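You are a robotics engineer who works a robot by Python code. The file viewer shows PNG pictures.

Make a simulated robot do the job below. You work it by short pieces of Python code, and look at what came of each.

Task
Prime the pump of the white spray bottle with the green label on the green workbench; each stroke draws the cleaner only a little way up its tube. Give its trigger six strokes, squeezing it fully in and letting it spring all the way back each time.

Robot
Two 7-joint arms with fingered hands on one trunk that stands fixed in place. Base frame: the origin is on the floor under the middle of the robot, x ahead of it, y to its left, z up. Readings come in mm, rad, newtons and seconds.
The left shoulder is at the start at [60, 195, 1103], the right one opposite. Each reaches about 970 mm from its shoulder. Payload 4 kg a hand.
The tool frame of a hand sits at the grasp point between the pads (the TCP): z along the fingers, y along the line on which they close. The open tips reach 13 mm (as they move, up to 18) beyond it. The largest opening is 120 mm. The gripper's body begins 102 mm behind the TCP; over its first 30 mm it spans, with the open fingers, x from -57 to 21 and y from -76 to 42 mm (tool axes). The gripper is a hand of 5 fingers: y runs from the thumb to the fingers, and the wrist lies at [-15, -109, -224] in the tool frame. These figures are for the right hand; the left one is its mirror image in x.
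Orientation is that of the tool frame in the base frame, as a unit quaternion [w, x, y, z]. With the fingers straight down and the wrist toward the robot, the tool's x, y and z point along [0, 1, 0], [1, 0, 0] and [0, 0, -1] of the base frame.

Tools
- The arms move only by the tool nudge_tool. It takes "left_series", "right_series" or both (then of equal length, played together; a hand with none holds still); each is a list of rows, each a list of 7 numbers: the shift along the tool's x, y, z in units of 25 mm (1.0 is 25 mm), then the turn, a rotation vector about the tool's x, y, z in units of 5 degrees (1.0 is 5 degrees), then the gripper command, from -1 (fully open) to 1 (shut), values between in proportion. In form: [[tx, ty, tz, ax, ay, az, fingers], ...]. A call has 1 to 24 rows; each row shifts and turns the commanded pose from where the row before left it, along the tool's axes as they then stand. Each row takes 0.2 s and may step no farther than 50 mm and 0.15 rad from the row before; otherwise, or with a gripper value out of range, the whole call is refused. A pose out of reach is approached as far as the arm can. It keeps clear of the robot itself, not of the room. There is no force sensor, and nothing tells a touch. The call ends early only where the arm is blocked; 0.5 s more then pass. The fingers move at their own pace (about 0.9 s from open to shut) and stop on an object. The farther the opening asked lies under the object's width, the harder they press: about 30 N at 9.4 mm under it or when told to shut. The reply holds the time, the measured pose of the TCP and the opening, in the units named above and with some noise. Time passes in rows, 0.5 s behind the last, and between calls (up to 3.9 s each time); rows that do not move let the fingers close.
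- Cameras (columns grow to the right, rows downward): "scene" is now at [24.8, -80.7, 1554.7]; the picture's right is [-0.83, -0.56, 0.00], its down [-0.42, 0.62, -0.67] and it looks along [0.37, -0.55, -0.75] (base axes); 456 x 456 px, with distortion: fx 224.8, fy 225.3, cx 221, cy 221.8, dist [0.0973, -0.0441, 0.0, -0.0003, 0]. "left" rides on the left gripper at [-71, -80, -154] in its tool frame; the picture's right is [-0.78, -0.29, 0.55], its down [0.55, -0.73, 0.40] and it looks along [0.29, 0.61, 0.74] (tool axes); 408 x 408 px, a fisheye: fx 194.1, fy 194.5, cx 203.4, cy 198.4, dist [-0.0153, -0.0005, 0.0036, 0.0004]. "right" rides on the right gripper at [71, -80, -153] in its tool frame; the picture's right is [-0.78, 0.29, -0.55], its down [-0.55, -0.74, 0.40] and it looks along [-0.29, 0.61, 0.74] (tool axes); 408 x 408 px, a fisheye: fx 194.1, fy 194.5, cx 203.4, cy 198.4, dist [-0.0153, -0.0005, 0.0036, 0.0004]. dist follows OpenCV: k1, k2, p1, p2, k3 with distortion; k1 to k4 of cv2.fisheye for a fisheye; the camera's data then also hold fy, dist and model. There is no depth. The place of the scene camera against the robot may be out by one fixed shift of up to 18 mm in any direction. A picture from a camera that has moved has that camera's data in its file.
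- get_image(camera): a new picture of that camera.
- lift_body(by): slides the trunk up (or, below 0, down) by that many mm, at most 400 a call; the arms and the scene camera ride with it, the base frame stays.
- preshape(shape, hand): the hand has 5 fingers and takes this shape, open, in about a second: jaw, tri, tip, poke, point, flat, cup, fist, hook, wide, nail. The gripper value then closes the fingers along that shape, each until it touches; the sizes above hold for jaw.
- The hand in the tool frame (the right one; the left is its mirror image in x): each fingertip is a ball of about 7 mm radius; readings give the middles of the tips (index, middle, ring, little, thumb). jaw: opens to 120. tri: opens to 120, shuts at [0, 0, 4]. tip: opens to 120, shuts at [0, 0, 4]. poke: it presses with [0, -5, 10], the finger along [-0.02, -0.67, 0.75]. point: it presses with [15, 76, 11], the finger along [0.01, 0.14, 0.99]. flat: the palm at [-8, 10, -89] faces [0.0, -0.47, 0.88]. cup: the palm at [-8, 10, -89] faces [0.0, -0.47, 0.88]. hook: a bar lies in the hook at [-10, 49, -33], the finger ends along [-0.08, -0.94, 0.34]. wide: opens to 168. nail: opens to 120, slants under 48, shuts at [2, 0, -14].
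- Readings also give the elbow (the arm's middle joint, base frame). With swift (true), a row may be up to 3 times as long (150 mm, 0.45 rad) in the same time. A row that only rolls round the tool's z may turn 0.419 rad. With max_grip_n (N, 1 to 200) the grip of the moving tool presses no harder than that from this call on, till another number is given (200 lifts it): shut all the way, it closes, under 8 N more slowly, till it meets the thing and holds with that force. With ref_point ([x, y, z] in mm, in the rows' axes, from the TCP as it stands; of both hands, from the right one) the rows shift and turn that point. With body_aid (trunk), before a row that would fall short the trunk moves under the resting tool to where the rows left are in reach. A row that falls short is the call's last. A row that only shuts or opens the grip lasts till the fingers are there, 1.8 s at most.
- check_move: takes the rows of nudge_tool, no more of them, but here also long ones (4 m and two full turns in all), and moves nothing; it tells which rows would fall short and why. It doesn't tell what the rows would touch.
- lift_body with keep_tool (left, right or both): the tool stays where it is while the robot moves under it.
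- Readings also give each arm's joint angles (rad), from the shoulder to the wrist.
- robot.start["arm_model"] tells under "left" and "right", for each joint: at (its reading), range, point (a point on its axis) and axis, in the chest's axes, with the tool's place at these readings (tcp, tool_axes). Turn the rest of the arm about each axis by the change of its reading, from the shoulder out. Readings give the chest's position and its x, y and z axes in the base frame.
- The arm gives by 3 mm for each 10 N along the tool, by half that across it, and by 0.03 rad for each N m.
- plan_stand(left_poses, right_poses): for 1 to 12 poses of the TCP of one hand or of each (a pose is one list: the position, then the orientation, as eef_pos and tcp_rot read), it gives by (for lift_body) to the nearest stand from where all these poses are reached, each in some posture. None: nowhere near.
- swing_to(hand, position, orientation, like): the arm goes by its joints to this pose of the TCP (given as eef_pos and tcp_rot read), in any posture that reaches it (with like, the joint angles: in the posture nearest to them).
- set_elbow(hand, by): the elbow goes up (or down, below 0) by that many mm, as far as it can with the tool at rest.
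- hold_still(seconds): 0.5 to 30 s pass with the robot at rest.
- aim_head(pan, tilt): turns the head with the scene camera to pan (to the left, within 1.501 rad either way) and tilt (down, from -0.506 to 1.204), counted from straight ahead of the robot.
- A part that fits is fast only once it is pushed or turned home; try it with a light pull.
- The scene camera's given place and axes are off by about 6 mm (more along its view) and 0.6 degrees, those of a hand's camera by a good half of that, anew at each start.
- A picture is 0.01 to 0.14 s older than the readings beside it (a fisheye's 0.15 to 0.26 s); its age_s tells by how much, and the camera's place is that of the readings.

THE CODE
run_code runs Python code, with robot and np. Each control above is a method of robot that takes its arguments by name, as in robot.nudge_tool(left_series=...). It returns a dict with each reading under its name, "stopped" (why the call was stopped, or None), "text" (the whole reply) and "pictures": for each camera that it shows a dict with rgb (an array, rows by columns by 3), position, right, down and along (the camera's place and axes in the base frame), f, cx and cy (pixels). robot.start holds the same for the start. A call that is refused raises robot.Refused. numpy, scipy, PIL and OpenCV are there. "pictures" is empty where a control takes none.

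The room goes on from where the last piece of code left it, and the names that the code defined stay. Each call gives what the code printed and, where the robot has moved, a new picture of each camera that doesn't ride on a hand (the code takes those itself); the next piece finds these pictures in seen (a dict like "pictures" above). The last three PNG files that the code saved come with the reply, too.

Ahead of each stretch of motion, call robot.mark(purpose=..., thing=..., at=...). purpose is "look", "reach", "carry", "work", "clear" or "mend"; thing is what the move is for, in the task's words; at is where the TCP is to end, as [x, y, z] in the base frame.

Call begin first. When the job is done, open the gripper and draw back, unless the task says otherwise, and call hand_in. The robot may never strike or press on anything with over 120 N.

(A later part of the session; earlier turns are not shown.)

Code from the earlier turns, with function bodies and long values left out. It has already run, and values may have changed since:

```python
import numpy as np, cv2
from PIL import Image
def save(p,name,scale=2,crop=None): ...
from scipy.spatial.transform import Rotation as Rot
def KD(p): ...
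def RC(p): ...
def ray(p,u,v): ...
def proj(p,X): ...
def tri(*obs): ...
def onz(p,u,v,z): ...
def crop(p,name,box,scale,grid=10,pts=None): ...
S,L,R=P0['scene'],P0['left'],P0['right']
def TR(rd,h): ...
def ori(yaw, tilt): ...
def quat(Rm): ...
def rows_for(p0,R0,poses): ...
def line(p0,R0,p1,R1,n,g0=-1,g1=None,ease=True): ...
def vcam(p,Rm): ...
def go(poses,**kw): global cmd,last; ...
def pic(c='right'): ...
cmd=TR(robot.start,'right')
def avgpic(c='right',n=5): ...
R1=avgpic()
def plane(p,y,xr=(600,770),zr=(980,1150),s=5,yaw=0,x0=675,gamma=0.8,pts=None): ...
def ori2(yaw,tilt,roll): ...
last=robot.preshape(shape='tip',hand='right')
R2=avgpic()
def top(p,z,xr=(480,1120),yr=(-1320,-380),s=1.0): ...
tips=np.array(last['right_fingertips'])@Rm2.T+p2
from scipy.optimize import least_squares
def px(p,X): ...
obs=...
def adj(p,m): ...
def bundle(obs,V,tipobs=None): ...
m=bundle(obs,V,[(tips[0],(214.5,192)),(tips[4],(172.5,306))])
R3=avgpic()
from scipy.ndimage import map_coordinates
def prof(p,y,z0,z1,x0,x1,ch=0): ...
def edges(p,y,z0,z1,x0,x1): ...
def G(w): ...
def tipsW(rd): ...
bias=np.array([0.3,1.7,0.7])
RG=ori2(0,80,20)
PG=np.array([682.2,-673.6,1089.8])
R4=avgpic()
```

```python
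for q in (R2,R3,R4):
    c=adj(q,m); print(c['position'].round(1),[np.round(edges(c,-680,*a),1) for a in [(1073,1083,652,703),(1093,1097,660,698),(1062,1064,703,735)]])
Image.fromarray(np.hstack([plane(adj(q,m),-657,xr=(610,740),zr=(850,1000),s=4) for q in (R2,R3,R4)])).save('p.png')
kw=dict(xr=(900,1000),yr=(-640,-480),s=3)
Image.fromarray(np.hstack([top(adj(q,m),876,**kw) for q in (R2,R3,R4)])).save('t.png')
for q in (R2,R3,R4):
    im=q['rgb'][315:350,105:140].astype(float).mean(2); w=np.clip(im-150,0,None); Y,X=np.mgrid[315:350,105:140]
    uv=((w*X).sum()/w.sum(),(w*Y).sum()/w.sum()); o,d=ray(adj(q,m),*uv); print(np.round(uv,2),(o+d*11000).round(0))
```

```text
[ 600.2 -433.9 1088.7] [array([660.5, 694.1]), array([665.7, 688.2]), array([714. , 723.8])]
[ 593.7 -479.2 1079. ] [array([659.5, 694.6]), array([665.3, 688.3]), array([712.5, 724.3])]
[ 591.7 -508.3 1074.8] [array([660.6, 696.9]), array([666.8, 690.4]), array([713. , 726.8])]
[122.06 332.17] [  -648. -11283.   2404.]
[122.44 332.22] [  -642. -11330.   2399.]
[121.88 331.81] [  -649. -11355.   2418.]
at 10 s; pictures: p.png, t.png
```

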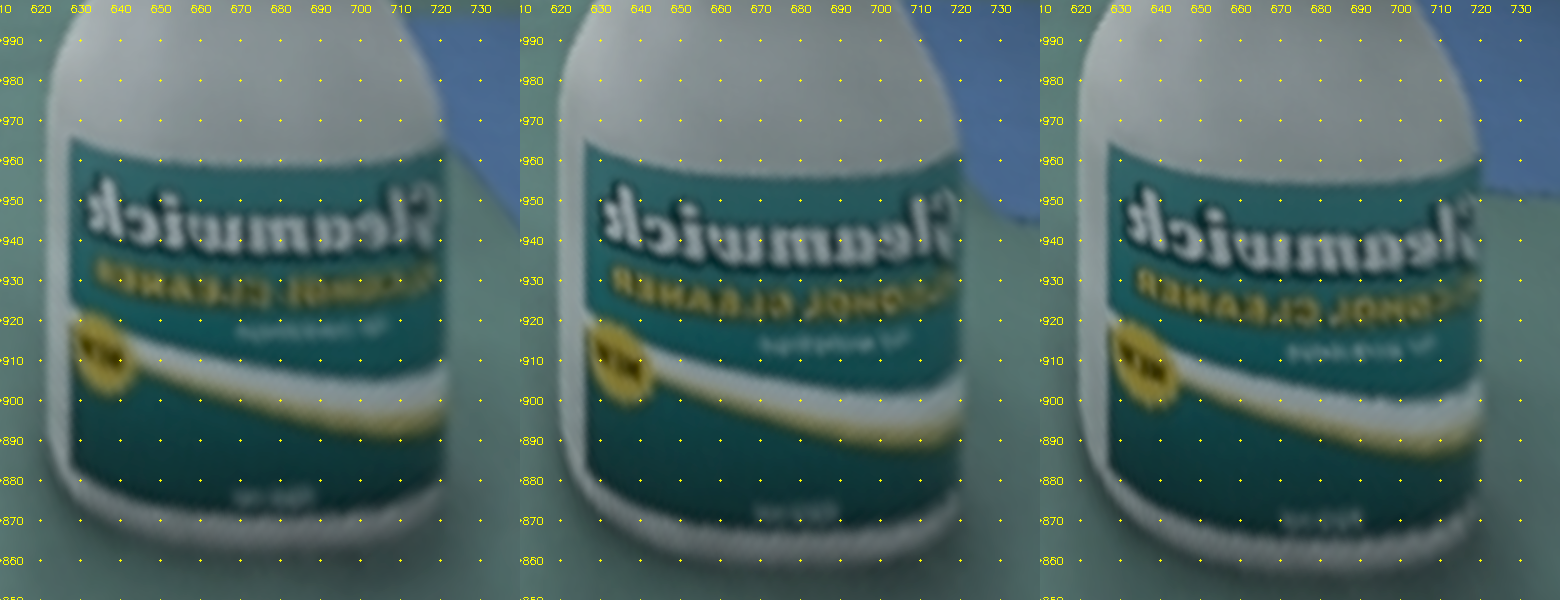

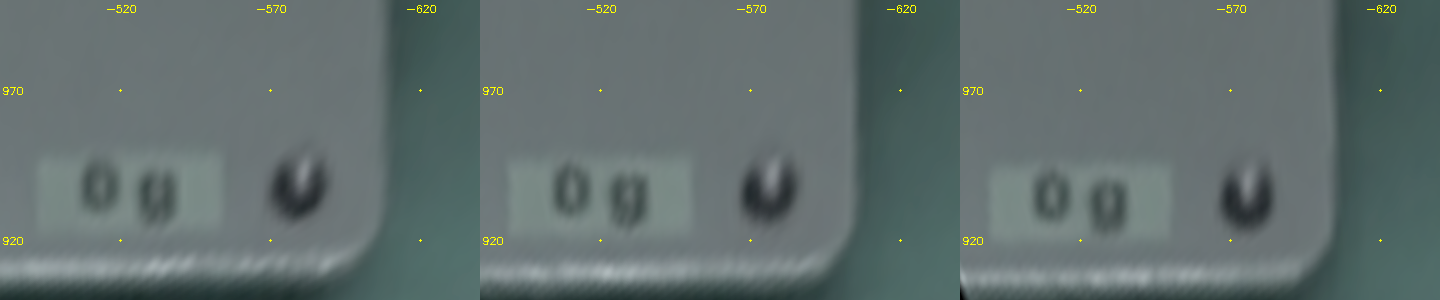

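```python
V={'R':R,'R1':R1,'R2':R2,'R3':R3,'R4':R4}
def patch(p,X,a,b,h,st):
    g=np.arange(-h,h+1)*st; U,W=np.meshgrid(g,g); P=np.array(X)+U.reshape(-1,1)*np.array(a)+W.reshape(-1,1)*np.array(b)
    uv=proj(p,P).reshape(*U.shape,2).astype(np.float32)
    return cv2.remap(p['rgb'],uv[...,0],uv[...,1],cv2.INTER_CUBIC).astype(np.float32)
def match(X,a,b,size,views,ref='R3',srch=0.6):
    st=size/20; T=patch(adj(V[ref],m),X,a,b,20,st); o={}; sc=[]
    for k in views:
        c=adj(V[k],m); n=int(20*srch); I=patch(c,X,a,b,20+n,st)
        r=cv2.matchTemplate(I,T,cv2.TM_CCOEFF_NORMED); j,i=np.unravel_index(r.argmax(),r.shape)
        if r.max()<0.8 or not(0<i<2*n and 0<j<2*n): continue
        di=(r[j,i-1]-r[j,i+1])/(2*(r[j,i-1]-2*r[j,i]+r[j,i+1])); dj=(r[j-1,i]-r[j+1,i])/(2*(r[j-1,i]-2*r[j,i]+r[j+1,i]))
        o[k]=px(c,np.array(X)+(i+di-n)*st*np.array(a)+(j+dj-n)*st*np.array(b))
    return o
ob={}; vs=['R1','R2','R3','R4']; ex,ey,ez=np.eye(3)
for n,X,a,b,s in [('yellow',[637,-662,907],[.85,.5,0],ez,12),('ml',[678,-654,875],ex,ez,13),('k',[640,-661,943],[.9,.4,0],ez,11),('w',[660,-655,940],ex,ez,11),('m',[680,-654,939],ex,ez,11),('ea',[700,-656,940],[.97,-.25,0],ez,11),
  ('button',[936,-577,876],ex,ey,22),('zero',[936,-520,876],ex,ey,30),('cloth',[1010,-760,862],ex,ey,60),('paper',[620,-1170,862],ex,ey,60),('tab',[520,-1280,860],ex,ey,80),
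  ('win',[-645,-11300,2400],ex,ez,900),('corner',[1350,-11300,-30],ex,ez,800),
  ('collar',[677,-678,1077],[.92,.38,0],ez,22),('trig',[719,-679,1064],ex,ez,9)]:
    ob[n]=match(X,a,b,s,vs); print(n,list(ob[n]))
ob['yellow']['R']=obs['yellow']['R']; 
for n in ('button','zero'): ob[n].update(match({'button':[936,-577,876],'zero':[936,-520,876]}[n],ex,ey,25,['R']))
ob['labLL']=obs['labLL']; ob['tab0']=obs['tab']; ob['paper0']=obs['paper']
ob={k:v for k,v in ob.items() if len(v)>=2}
def bundle2(obs,V,tipobs=None):
    names=list(obs); ks=list(V); X0=[]
    for n in names:
        if n in('win','corner'):
            o,d=ray(R3,*obs[n]['R3']); X0.append(o+d*11000)
        else: X0.append(tri(*[(V[k],*uv) for k,uv in obs[n].items()])[0])
    o=6+6*len(ks)
    def res(x):
        mm=x[:6]; r=list(mm/np.array([2.5,2.5,3.5,.3,.3,.3]))+list(x[6:o]/np.tile([.6,.6,.6,.1,.1,.1],len(ks)))
        W={k:adj(V[k],mm+x[6+6*i:12+6*i]) for i,k in enumerate(ks)}
        for i,n in enumerate(names):
            for k,uv in obs[n].items():
                r+=list((proj(W[k],x[o+3*i:o+3+3*i])[0]-uv)/(0.5 if n in('labLL','tab0','paper0') or k=='R' else 0.25))
        if tipobs:
            for T,uv in tipobs: r+=list((proj(W['R2'],T)[0]-uv)/1.5)
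        return np.array(r)
    s=least_squares(res,np.r_[np.zeros(o),np.ravel(X0)],loss='soft_l1',x_scale='jac')
    C=np.linalg.pinv(s.jac.T@s.jac); sd=np.sqrt(np.diag(C))
    print('mount',s.x[:6].round(2),sd[:6].round(2),'cost',s.cost,len(s.fun)); print(s.x[6:o].reshape(-1,6).round(2))
    for i,n in enumerate(names): print(n,np.round(X0[i]),s.x[o+3*i:o+3+3*i].round(1),sd[o+3*i:o+3+3*i].round(1))
    return s.x[:6]
m2=bundle2(ob,V)
m3=bundle2(ob,V,[(tips[0],(214.5,192)),(tips[4],(172.5,306))])
```

```text
yellow ['R1', 'R2', 'R3', 'R4']
ml ['R1', 'R2', 'R3', 'R4']
k ['R1', 'R2', 'R3', 'R4']
w ['R1', 'R2', 'R3', 'R4']
m ['R1', 'R2', 'R3', 'R4']
ea ['R1', 'R2', 'R3', 'R4']
button ['R1', 'R2', 'R3', 'R4']
zero ['R1', 'R2', 'R3', 'R4']
cloth ['R1', 'R2', 'R3', 'R4']
paper ['R1', 'R2', 'R3', 'R4']
tab ['R1', 'R2', 'R3', 'R4']
win ['R1', 'R2', 'R3', 'R4']
corner ['R1', 'R2', 'R3', 'R4']
collar ['R1', 'R2', 'R3', 'R4']
trig ['R1', 'R2', 'R3', 'R4']
mount [-0.6   0.86 -2.64  0.09 -0.06  0.22] [1.85 1.91 2.44 0.2  0.18 0.27] cost 11.903435438068966 180
[[ 0.04 -0.02  0.03 -0.   -0.02  0.01]
 [-0.35 -0.02  0.16 -0.05  0.04 -0.05]
 [ 0.01 -0.66 -1.43  0.04  0.02  0.04]
 [ 0.25 -0.03  0.73 -0.01 -0.03 -0.04]
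 [-0.    1.64 -0.16  0.03 -0.01  0.06]]
yellow [ 638. -662.  909.] [ 636.3 -660.6  908.7] [2.6 2.2 2. ]
ml [ 678. -653.  879.] [ 677.2 -653.1  876.1] [2.6 2.2 2.1]
k [ 641. -658.  948.] [ 639.  -658.4  945.7] [2.5 2.2 2. ]
w [ 660. -652.  944.] [ 659.2 -653.6  941.8] [2.5 2.1 2. ]
m [ 680. -651.  944.] [ 678.9 -652.4  940.9] [2.6 2.1 1.9]
ea [ 699. -652.  945.] [ 698.3 -653.7  942.5] [2.6 2.1 1.9]
button [ 930. -577.  880.] [ 932.  -576.   878.5] [3.8 1.8 2. ]
zero [ 933. -522.  879.] [ 934.6 -519.8  877.6] [3.7 1.7 1.9]
cloth [1003. -756.  865.] [1006.5 -758.4  862.1] [5.6 3.8 2.9]
paper [  620. -1173.   861.] [  618.2 -1168.6   859.6] [ 3.4 11.9  4.7]
tab [  516. -1316.   850.] [  514.9 -1308.5   848.7] [ 3.9 15.7  5.6]
win [  -661. -11332.   2376.] [  -687.7 -11512.9   2355.2] [ 303.6 2642.4  322.5]
corner [  1334. -11395.    -76.] [ 1158.3 -8811.2   167.2] [ 125.7 1769.2  185.8]
collar [ 677. -675. 1078.] [ 676.7 -678.2 1077.6] [2.8 3.1 1.9]
trig [ 719. -678. 1065.] [ 720.4 -682.  1064.2] [2.9 2.8 1.8]
labLL [ 629. -667.  874.] [ 627.5 -666.1  872.5] [2.7 2.7 2.6]
tab0 [  519. -1276.   857.] [  517.4 -1279.2   852.2] [ 3.8 13.   6.5]
paper0 [  616. -1174.   864.] [  614.7 -1176.2   860.2] [ 3.9 10.7  5.6]
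mount [-1.34  0.5  -2.32  0.06 -0.06  0.28] [1.14 1.29 1.69 0.18 0.18 0.25] cost 12.554009805782538 184
[[ 0.1   0.    0.04 -0.01 -0.    0.01]
 [-0.41  0.01  0.17 -0.06  0.03 -0.05]
 [-0.05 -0.69 -1.36  0.04  0.02  0.04]
 [ 0.23 -0.09  0.73 -0.   -0.04 -0.04]
 [-0.    1.53 -0.18  0.03 -0.01  0.06]]
yellow [ 638. -662.  909.] [ 636.4 -660.7  908. ] [1.5 2.1 1.5]
ml [ 678. -653.  879.] [ 677.2 -653.2  875.5] [1.6 2.1 1.7]
k [ 641. -658.  948.] [ 639.1 -658.4  945. ] [1.4 2.1 1.4]
w [ 660. -652.  944.] [ 659.2 -653.7  941.1] [1.5 2.  1.4]
m [ 680. -651.  944.] [ 678.9 -652.5  940.3] [1.5 2.  1.4]
ea [ 699. -652.  945.] [ 698.2 -653.8  941.8] [1.6 2.  1.4]
button [ 930. -577.  880.] [ 931.7 -576.2  878.2] [3.2 1.8 1.9]
zero [ 933. -522.  879.] [ 934.4 -520.1  877.4] [3.1 1.6 1.8]
cloth [1003. -756.  865.] [1006.1 -758.4  861.9] [5.1 3.8 2.7]
paper [  620. -1173.   861.] [  618.2 -1168.7   858.6] [ 2.4 11.9  4.2]
tab [  516. -1316.   850.] [  514.9 -1308.7   847.4] [ 2.9 15.8  5. ]
win [  -661. -11332.   2376.] [  -712.8 -11681.4   2367.3] [ 311.8 2722.2  331.5]
corner [  1334. -11395.    -76.] [ 1164.  -8926.8   150.6] [ 128.3 1809.1  188.9]
collar [ 677. -675. 1078.] [ 676.5 -678.2 1076.7] [1.7 3.  1.1]
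trig [ 719. -678. 1065.] [ 720.2 -682.1 1063.4] [1.9 2.8 1.1]
labLL [ 629. -667.  874.] [ 627.6 -666.   872. ] [1.7 2.6 2.2]
tab0 [  519. -1276.   857.] [  517.2 -1281.6   850.3] [ 2.8 12.2  5.4]
paper0 [  616. -1174.   864.] [  614.7 -1177.9   858.6] [ 3.  10.4  4.8]
at 10 s; pictures: none, as the robot has not moved
```

```python
robot.mark(purpose='work',thing='trigger of the white spray bottle',at=[682,-675,1089])
C0=cmd[0]+np.array([-0.3,-2.0,0.0])
go(line(*cmd,C0,RG,3,G(100),G(87),ease=False))
print(tipsW(last))
R5=avgpic()
def pl(q,s=5,**k): return plane(adj(q,m),-680,xr=(610,760),zr=(1030,1150),s=s,**k)
Image.fromarray(np.hstack([pl(q) for q in (R4,R5)])).save('p.png')
def meas(q):
    c=adj(q,m); return [np.round(edges(c,-680,*a),1).tolist() for a in [(1073,1083,652,703),(1062,1064,703,738)]]
print(meas(R4),meas(R5))
```

```text
stopped None t 12.6 pos [ 681.  -676.1 1090.3] err [-0.6  1.2  1.2] roterr [-0.13  0.25 -0.17] open 86.1
(array([[ -0.4,  48.9,   5. ],
       [  0.9, -51.1,   4.5]]), array([[ 726.69887536, -681.27009855, 1072.94336232],
       [ 632.46774493, -680.19296512, 1106.42878961]]))
[[660.6, 696.9], [713.0, 726.3]] [[659.0, 695.7], [711.6, 724.7]]
at 13 s; pictures: scene, p.png
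```

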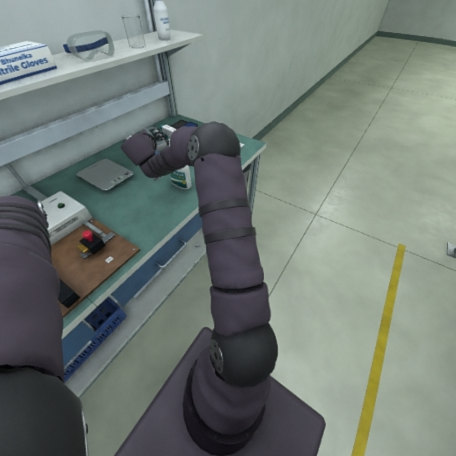

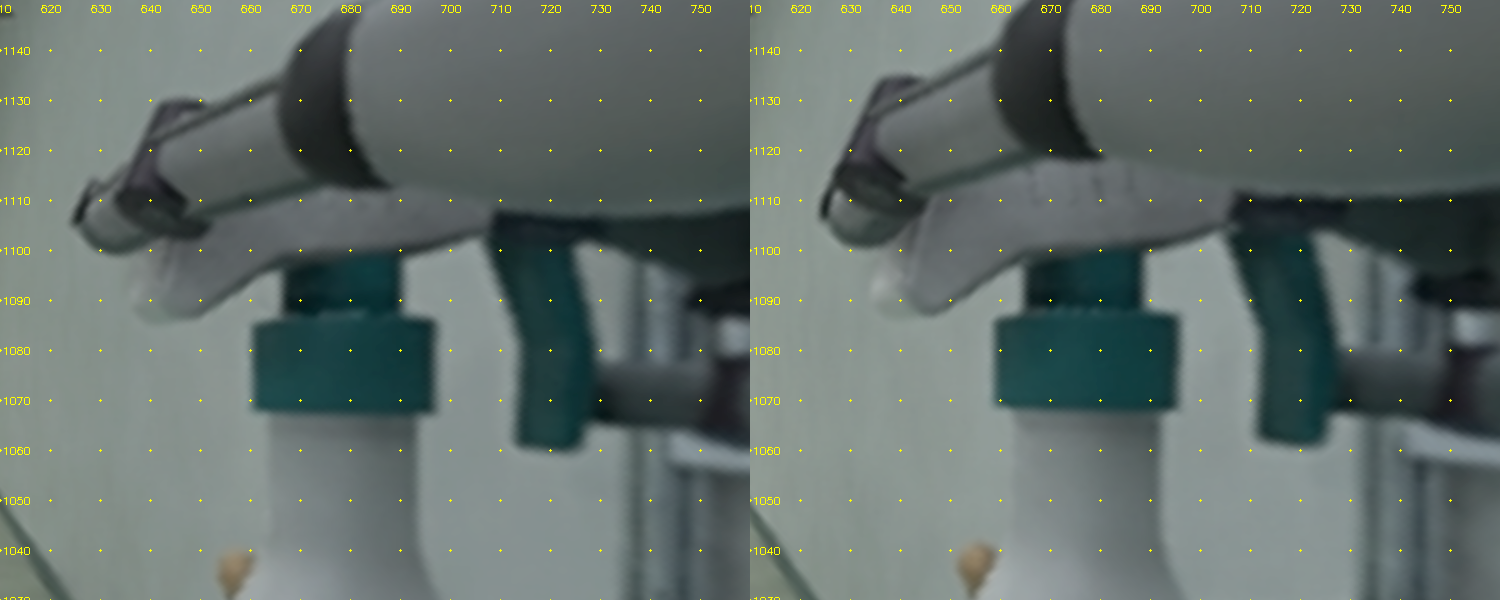

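```python
T0=C0+RG@np.array([0,-50,5.])
def sp(d,w):
    Rm=ori2(0,80,20+0.31*d); return (T0-Rm@np.array([0,-50+d/2,5.]),Rm,G(w))
go([sp(2,83),sp(5,79),sp(8,75)])
print(tipsW(last))
R6=avgpic()
Image.fromarray(np.hstack([pl(q) for q in (R5,R6)])).save('p.png')
save(R6,'r.png',2)
```

```text
stopped None t 14.0 pos [ 675.5 -676.1 1089.9] err [-1.7  1.2  1.3] roterr [-0.13 -0.08 -0.04] open 77.4
(array([[ -1.6,  45.7,   5.7],
       [  1.2, -46.8,   4.4]]), array([[ 717.97018908, -682.05921221, 1073.0384808 ],
       [ 631.487335  , -680.15752728, 1105.94561598]]))
at 15 s; pictures: scene, p.png, r.png
```

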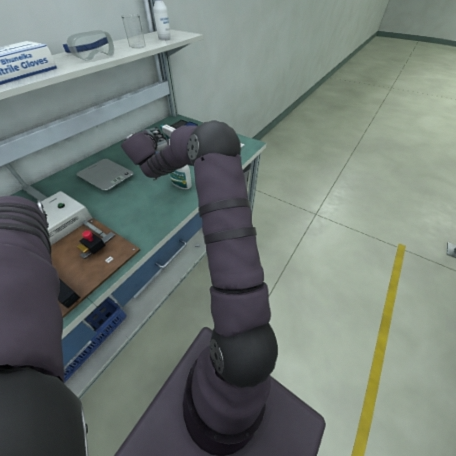

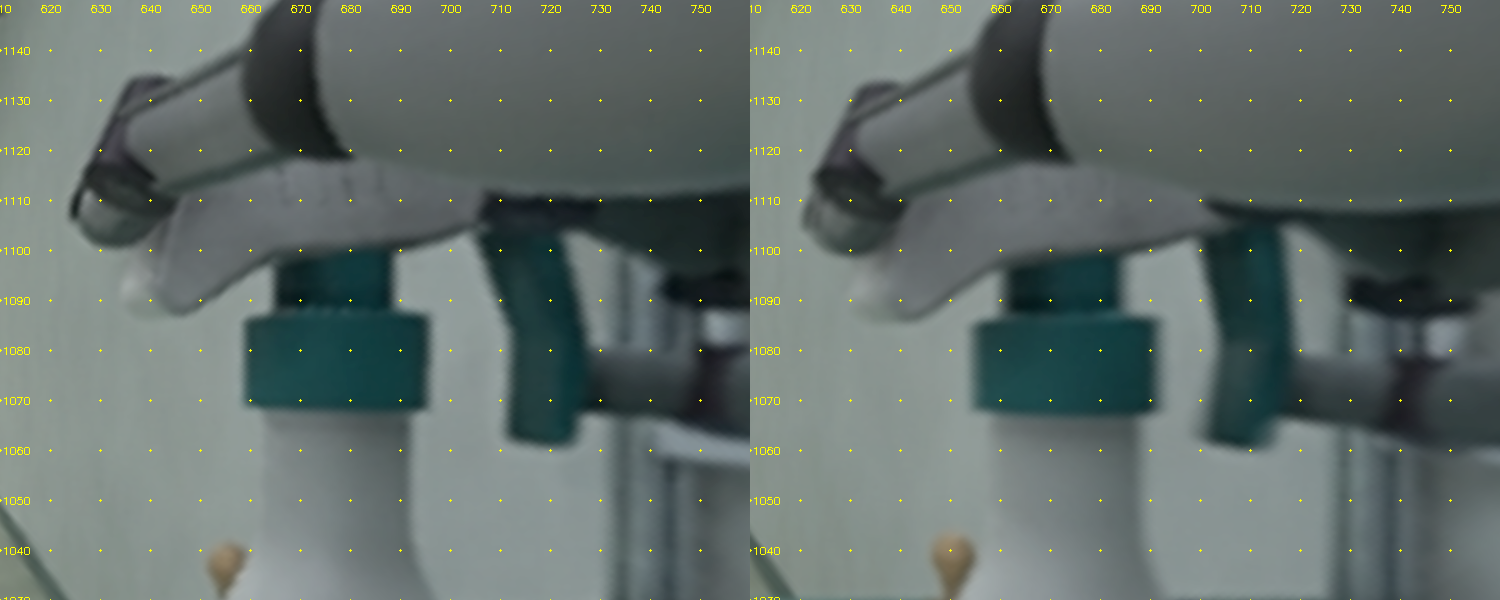

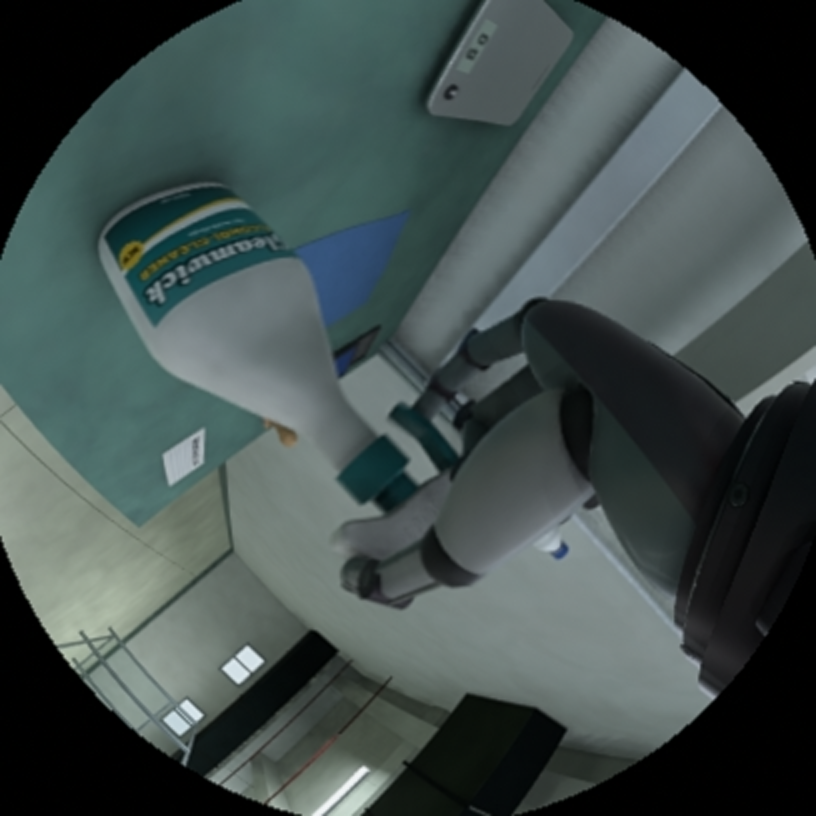

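```python
T00=T0.copy(); ps=[]
for k,(d,w) in enumerate([(11,71),(13.5,67),(15.5,63)]):
    T0=T00+np.array([4.0*min(1,(k+1)/2),0,0]); ps.append(sp(d,w))
go(ps)
print(tipsW(last))
rd=robot.get_image(camera='right'); R7=rd['pictures']['right']; print(rd['text'])
R7b=pic()
Image.fromarray(np.hstack([pl(q) for q in (R7,R7b)])).save('p.png')
save(R7b,'r.png',2)
```

```text
stopped None t 16.6 pos [ 676.4 -676.1 1088.7] err [-0.6  1.2  0.3] roterr [-0.27 -0.2  -0.11] open 69.3
(array([[  0.1,  40.9,   4.8],
       [  0.5, -43.4,   4.3]]), array([[ 713.18993375, -680.96556906, 1070.84819302],
       [ 636.41610752, -680.09019883, 1105.66073865]]))
taken
at 17 s; pictures: scene, p.png, r.png
```

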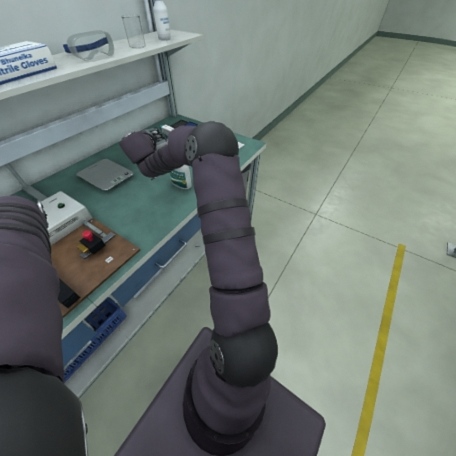

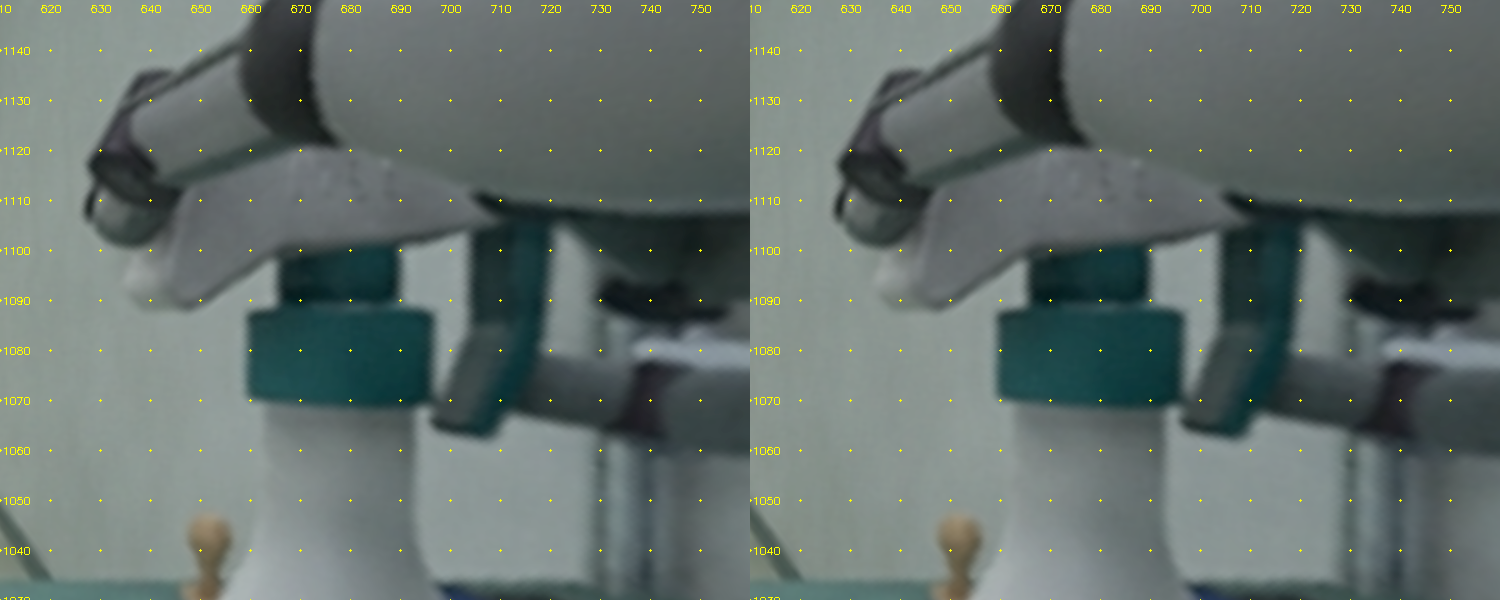

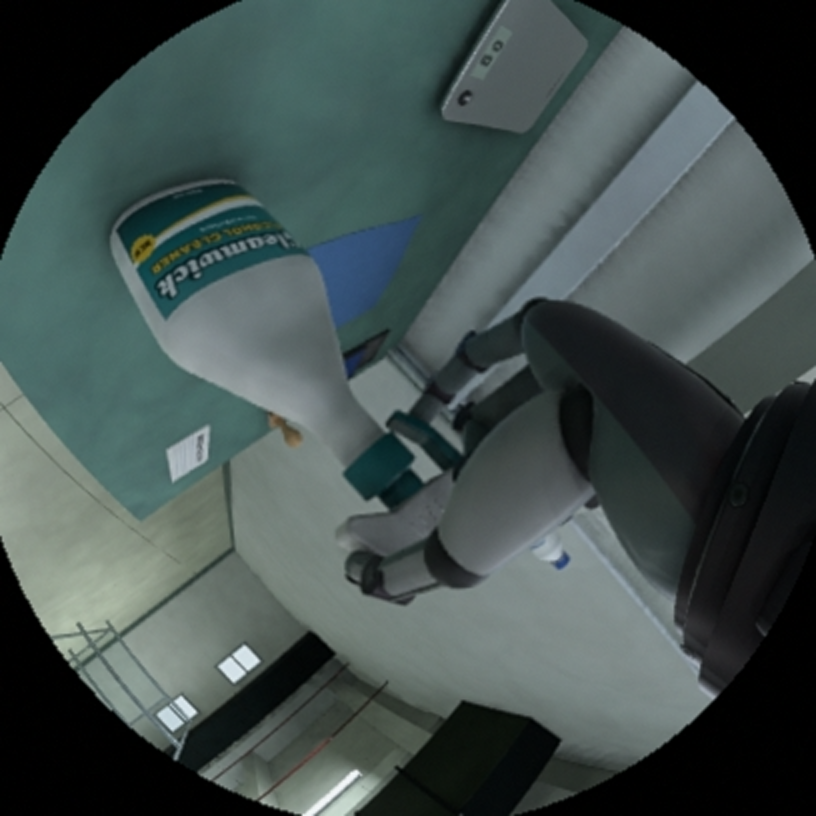

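```python
go([sp(16.5,59),sp(17,55)])
print(tipsW(last))
R8=pic(); R8b=pic()
Image.fromarray(np.hstack([pl(q) for q in (R7b,R8b)])).save('p.png')
save(R8b,'r.png',2)
```

```text
stopped None t 17.3 pos [ 676.  -675.7 1089.5] err [-0.2  1.6  1. ] roterr [-0.02 -0.03 -0.29] open 68.9
(array([[  0.2,  40.7,   3.8],
       [  0.5, -43.4,   4.3]]), array([[ 712.43109843, -679.59395805, 1071.37316471],
       [ 636.19388141, -679.64490301, 1106.88420729]]))
at 17 s; pictures: scene, p.png, r.png
```

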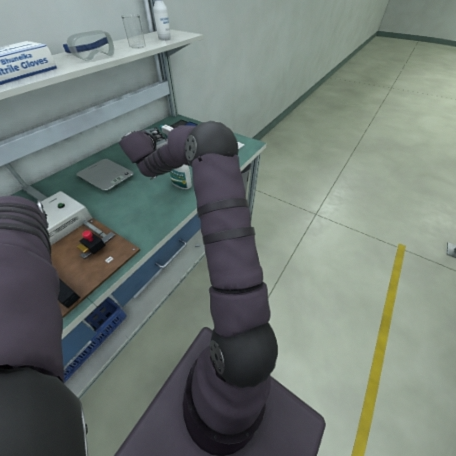

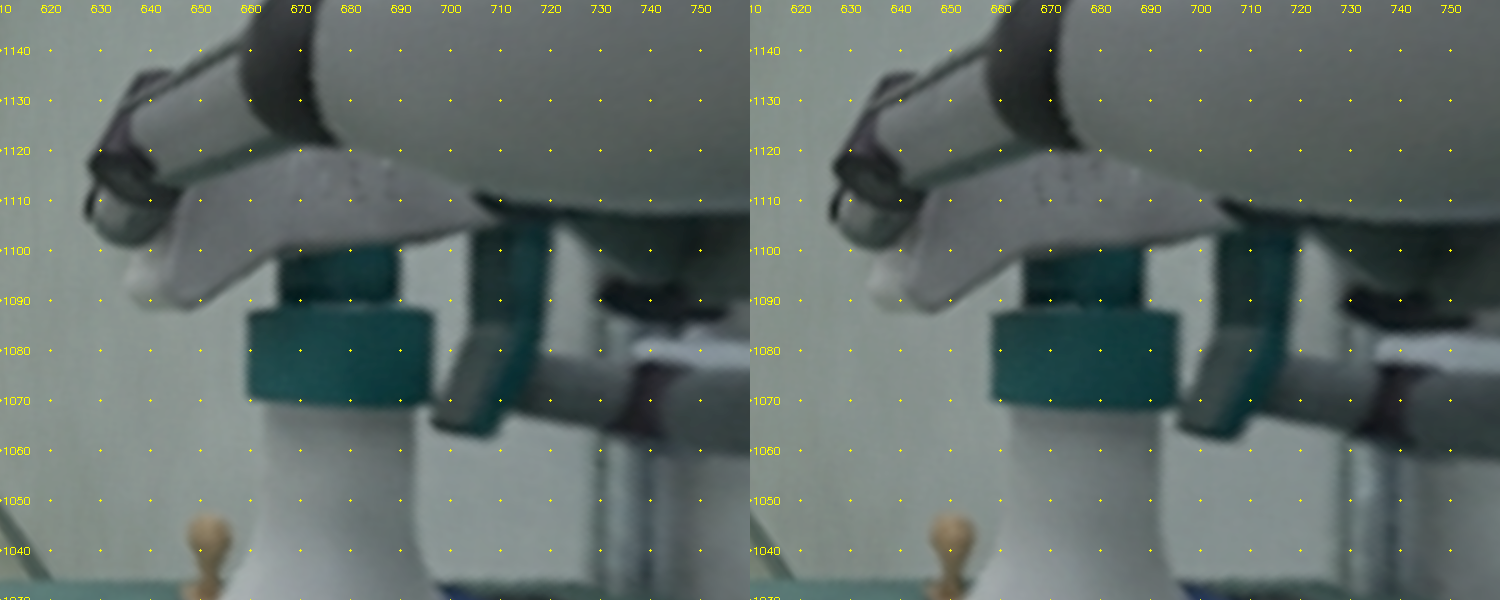

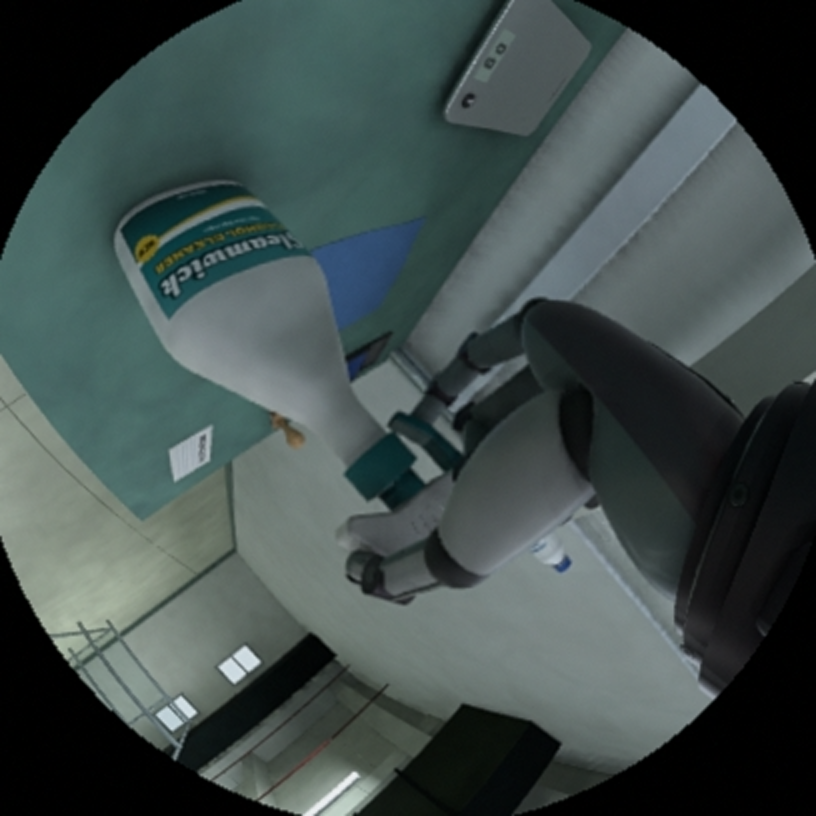

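```python
R8c=avgpic()
def teal(q,xr,zr,st=0.25):
    c=adj(q,m); xs=np.arange(*xr,st); zs=np.arange(*zr,st); X,Z=np.meshgrid(xs,zs)
    uv=proj(c,np.stack([X.ravel(),np.full(X.size,-680.),Z.ravel()],1)).reshape(*X.shape,2).astype(np.float32)
    return xs,zs,cv2.remap(q['rgb'].astype(np.float32),uv[...,0],uv[...,1],cv2.INTER_CUBIC)
def trig(q):
    # collar edges, and the trigger's rear edge along its upper part and at its tip
    xs,zs,I=teal(q,(645,735),(1055,1105)); f=I.sum(2)
    def row(z): return f[np.abs(zs-z)<0.8].mean(0)
    def fall(g,x0,x1):
        k=np.where((xs>x0)&(xs<x1))[0]; d=np.gradient(cv2.GaussianBlur(g[None],(0,0),2)[0]); return xs[k[d[k].argmin()]]
    def rise(g,x0,x1): return fall(-g,x0,x1)
    cl=np.mean([fall(row(z),648,672) for z in (1074,1078,1082)]); cr=np.mean([rise(row(z),cl+30,cl+40) for z in (1078,1082,1084)])
    mid=(cl+cr)/2
    ups=(1088,1091,1094,1097,1100); up=[fall(row(z),cr+2,cr+24) for z in ups]
    los=(1068,1071,1074,1077,1080); lo=[fall(row(z),cr+1,cr+22) for z in los]
    return dict(collar=round(mid,1),upper_deg=round(np.degrees(np.arctan(np.polyfit(ups,up,1)[0])),1),lower_deg=round(np.degrees(np.arctan(np.polyfit(los,lo,1)[0])),1),gap_up=round(np.mean(up)-mid,1),gap_low=round(np.mean(lo)-mid,1))
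for n,q in [('R4',R4),('R5',R5),('R6',R6),('R7',R7),('R7b',R7b),('R8',R8),('R8b',R8b),('R8c',R8c)]: print(n,{k:float(v) for k,v in trig(q).items()})
a=[cv2.resize(q['rgb'][150:320,150:290],None,fx=4,fy=4,interpolation=cv2.INTER_CUBIC) for q in (R7b,R8c)]
d=np.clip(128+3*(a[1].astype(int)-a[0]),0,255).astype(np.uint8)
Image.fromarray(np.hstack([(255*(x/255.)**.7).astype(np.uint8) for x in a]+[d])).save('d.png')
```

```text
R4 {'collar': 678.8, 'upper_deg': -20.6, 'lower_deg': 3.8, 'gap_up': 30.5, 'gap_low': 34.7}
R5 {'collar': 677.4, 'upper_deg': -18.9, 'lower_deg': 3.8, 'gap_up': 30.5, 'gap_low': 34.3}
R6 {'collar': 672.9, 'upper_deg': -12.2, 'lower_deg': 8.5, 'gap_up': 28.3, 'gap_low': 29.7}
R7 {'collar': 678.1, 'upper_deg': -0.0, 'lower_deg': 15.4, 'gap_up': 25.5, 'gap_low': 21.7}
R7b {'collar': 678.1, 'upper_deg': -0.0, 'lower_deg': -37.8, 'gap_up': 25.5, 'gap_low': 25.0}
R8 {'collar': 677.0, 'upper_deg': 0.0, 'lower_deg': -10.4, 'gap_up': 25.8, 'gap_low': 23.3}
R8b {'collar': 677.0, 'upper_deg': 0.0, 'lower_deg': -10.4, 'gap_up': 25.7, 'gap_low': 23.3}
R8c {'collar': 677.0, 'upper_deg': 0.0, 'lower_deg': -9.5, 'gap_up': 25.8, 'gap_low': 23.4}
at 17 s; pictures: d.png
```

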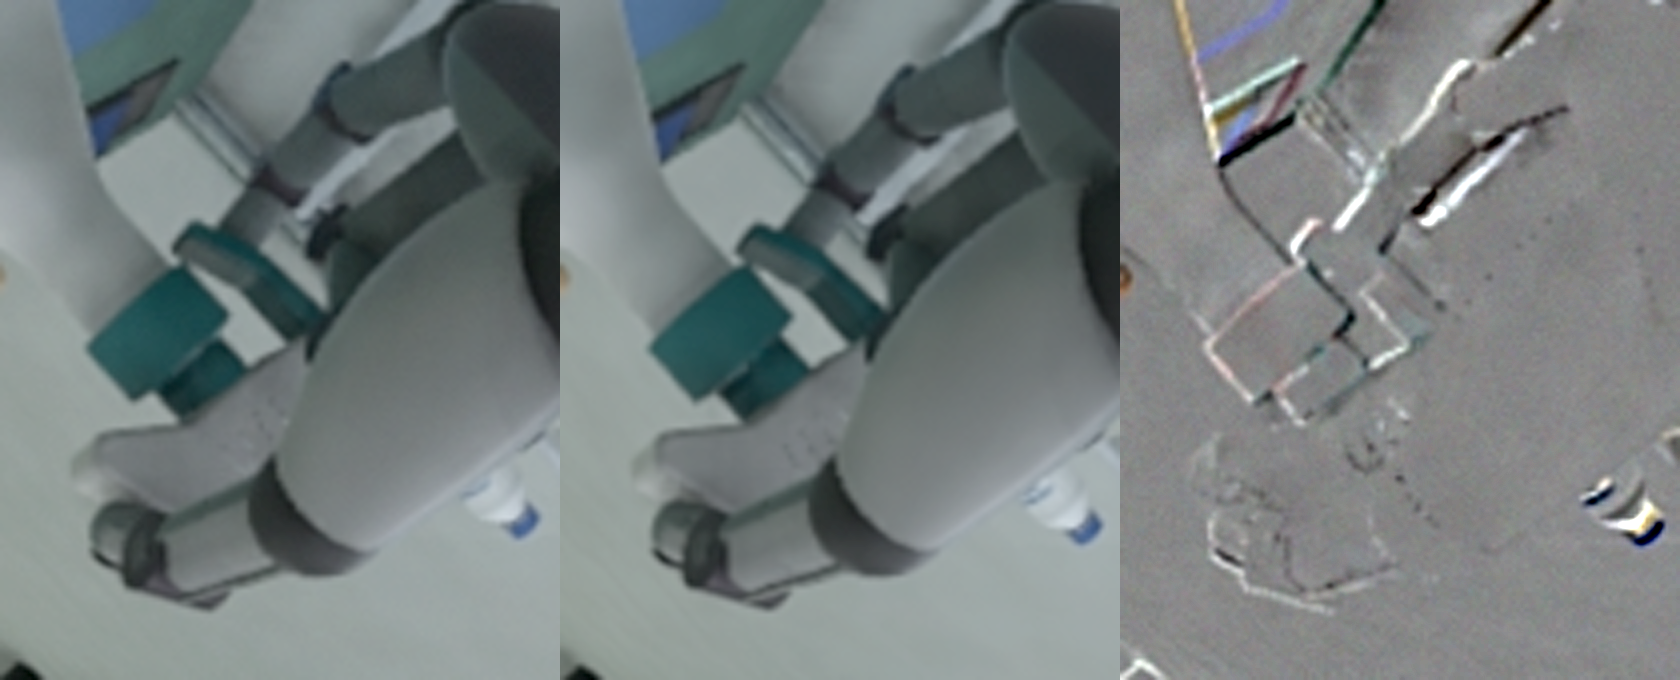

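```python
OPEN=[(16,66),(12.5,72),(7.5,78),(2.5,84),(0,90)]
CLOSE=[(2.5,84),(6.5,79),(10.5,74),(14,69),(16,64),(16.5,58)]
def show(q): 
    t=trig(q); return {k:float(t[k]) for k in ('collar','upper_deg','gap_up','gap_low')}
go([sp(*a) for a in OPEN])
print(tipsW(last))
O1=pic(); print(show(O1)); O1b=pic(); print(show(O1b))
Image.fromarray(np.hstack([pl(q) for q in (R5,O1b)])).save('p.png')
Image.fromarray(np.hstack([plane(adj(q,m),-654,xr=(610,740),zr=(850,1000),s=4) for q in (R5,R8c,O1b)])).save('b.png')
```

```text
stopped None t 18.8 pos [ 684.7 -677.4 1090.5] err [-0.9 -0.1  1.4] roterr [-0.02 -0.09 -0.22] open 90.2
(array([[ -0.5,  51.9,   3.8],
       [  0.4, -54.8,   3.4]]), array([[ 733.42611386, -681.42463011, 1072.67114192],
       [ 632.82735872, -680.47119234, 1108.23575103]]))
{'collar': 675.1, 'upper_deg': -20.6, 'gap_up': 30.4, 'gap_low': 33.9}
{'collar': 675.1, 'upper_deg': -20.6, 'gap_up': 30.5, 'gap_low': 34.0}
at 19 s; pictures: scene, p.png, b.png
```

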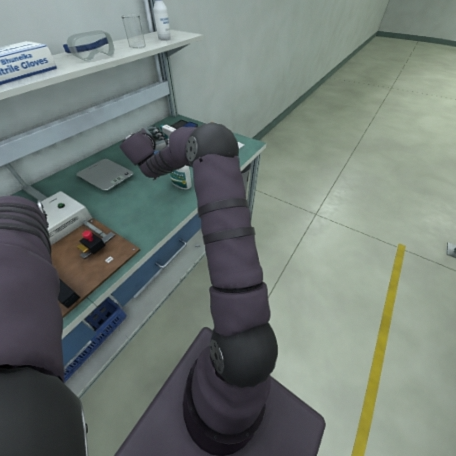

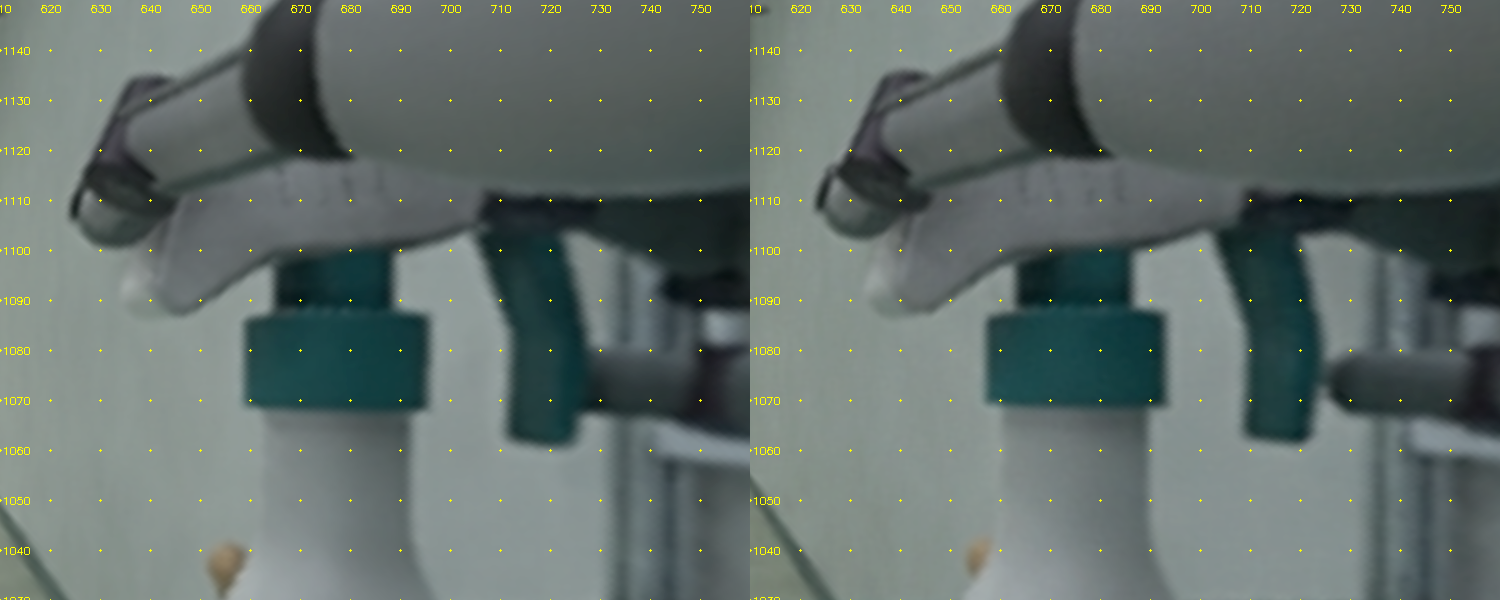

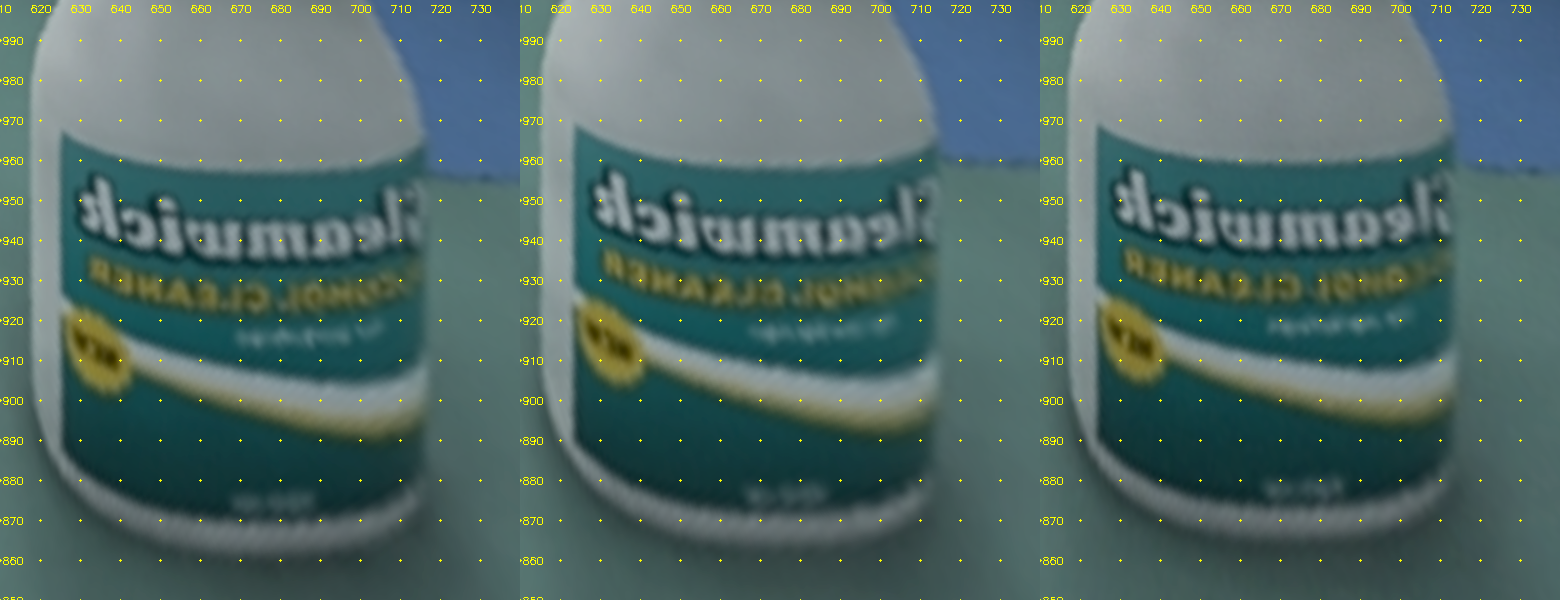

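```python
LAB=[([636.4,-660.7,908],[.85,.5,0],12),([639,-658.4,945],[.9,.4,0],11),([659.2,-653.7,941],[1,0,0],11),([678.9,-652.5,940.3],[1,0,0],11),([698.2,-653.8,941.8],[.97,-.25,0],11)]
def track(q):
    V['ref']=R5; V['q']=q; c=adj(q,m); P=[];U=[]
    for X,a,s in LAB:
        o=match(X,a,ez,s,['q'],ref='ref',srch=1.0)
        if 'q' in o: P.append(X);U.append(o['q'])
    P=np.array(P);U=np.array(U);c0=np.array([675,-680,0])
    f=lambda x:(proj(c,Rot.from_euler('z',x[2],degrees=True).apply(P-c0)+c0+[x[0],x[1],0])-U).ravel()
    s=least_squares(f,np.zeros(3)); return s.x.round(1)
print('after 1',track(O1b))
log={1:(R8c,O1b)}
def stroke(n):
    go([sp(*a) for a in CLOSE]); w=last['right_opening']; print(tipsW(last)[1].round(1).tolist())
    A=pic(); print(n,'in ',w,show(A),track(A))
    if last['stopped'] or w>70.8 or w<66 or show(A)['gap_up']>26.4:
        log[n]=(A,None); print('check this one'); return False
    go([sp(*a) for a in OPEN]); B=pic(); print(n,'out',last['right_opening'],show(B),track(B)); log[n]=(A,B)
    return show(B)['gap_up']>30.0
T0=T0+np.array([-1,-1.2,0])
ok=stroke(2)
Image.fromarray(np.hstack([pl(q) for q in log[2] if q])).save('p.png')
```

```text
after 1 [-0.9 -2.6 -0.4]
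stopped None t 20.4 pos [ 675.9 -677.3 1088.9] err [0.4 1.2 0.4] roterr [-0.06 -0.22  0.34] open 72.2
[[713.2, -682.5, 1071.8], [634.6, -682.4, 1105.8]]
2 in  72.2 {'collar': 674.6, 'upper_deg': 0.0, 'gap_up': 25.0, 'gap_low': 24.9} [ 0.8 -4.6 -0.1]
check this one
at 20 s; pictures: scene, p.png
```

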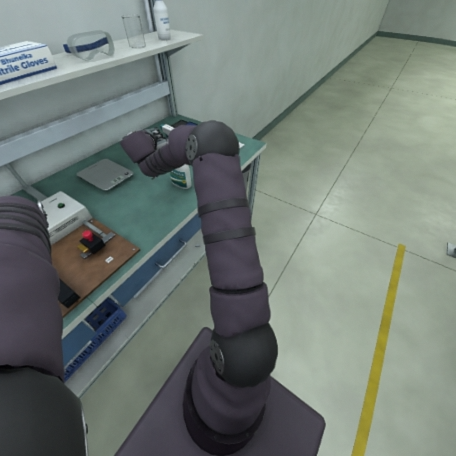

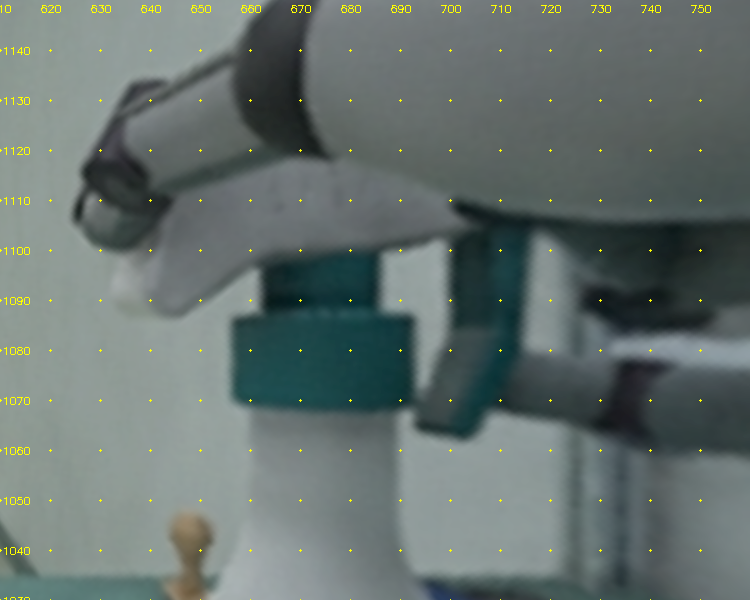

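```python
A2=avgpic(); print(show(A2),track(A2),last['right_fingertips'])
Image.fromarray(np.hstack([pl(q) for q in (R8c,A2)])).save('p.png')
a=[cv2.resize(q['rgb'][150:320,150:290],None,fx=4,fy=4,interpolation=cv2.INTER_CUBIC) for q in (R8c,A2)]
d=np.clip(128+2*(a[1].astype(int)-a[0]),0,255).astype(np.uint8)
Image.fromarray(np.hstack([(255*(x/255.)**.7).astype(np.uint8) for x in a]+[d])).save('d.png')
```

```text
{'collar': 674.6, 'upper_deg': 0.0, 'gap_up': 25.0, 'gap_low': 24.9} [ 0.8 -4.6 -0.1] [[-1.1, 41.0, 5.3], [-8.1, -5.4, -68.7], [-23.3, -6.5, -77.4], [-38.0, -8.1, -84.1], [1.2, -44.6, 5.2]]
at 20 s; pictures: p.png, d.png
```

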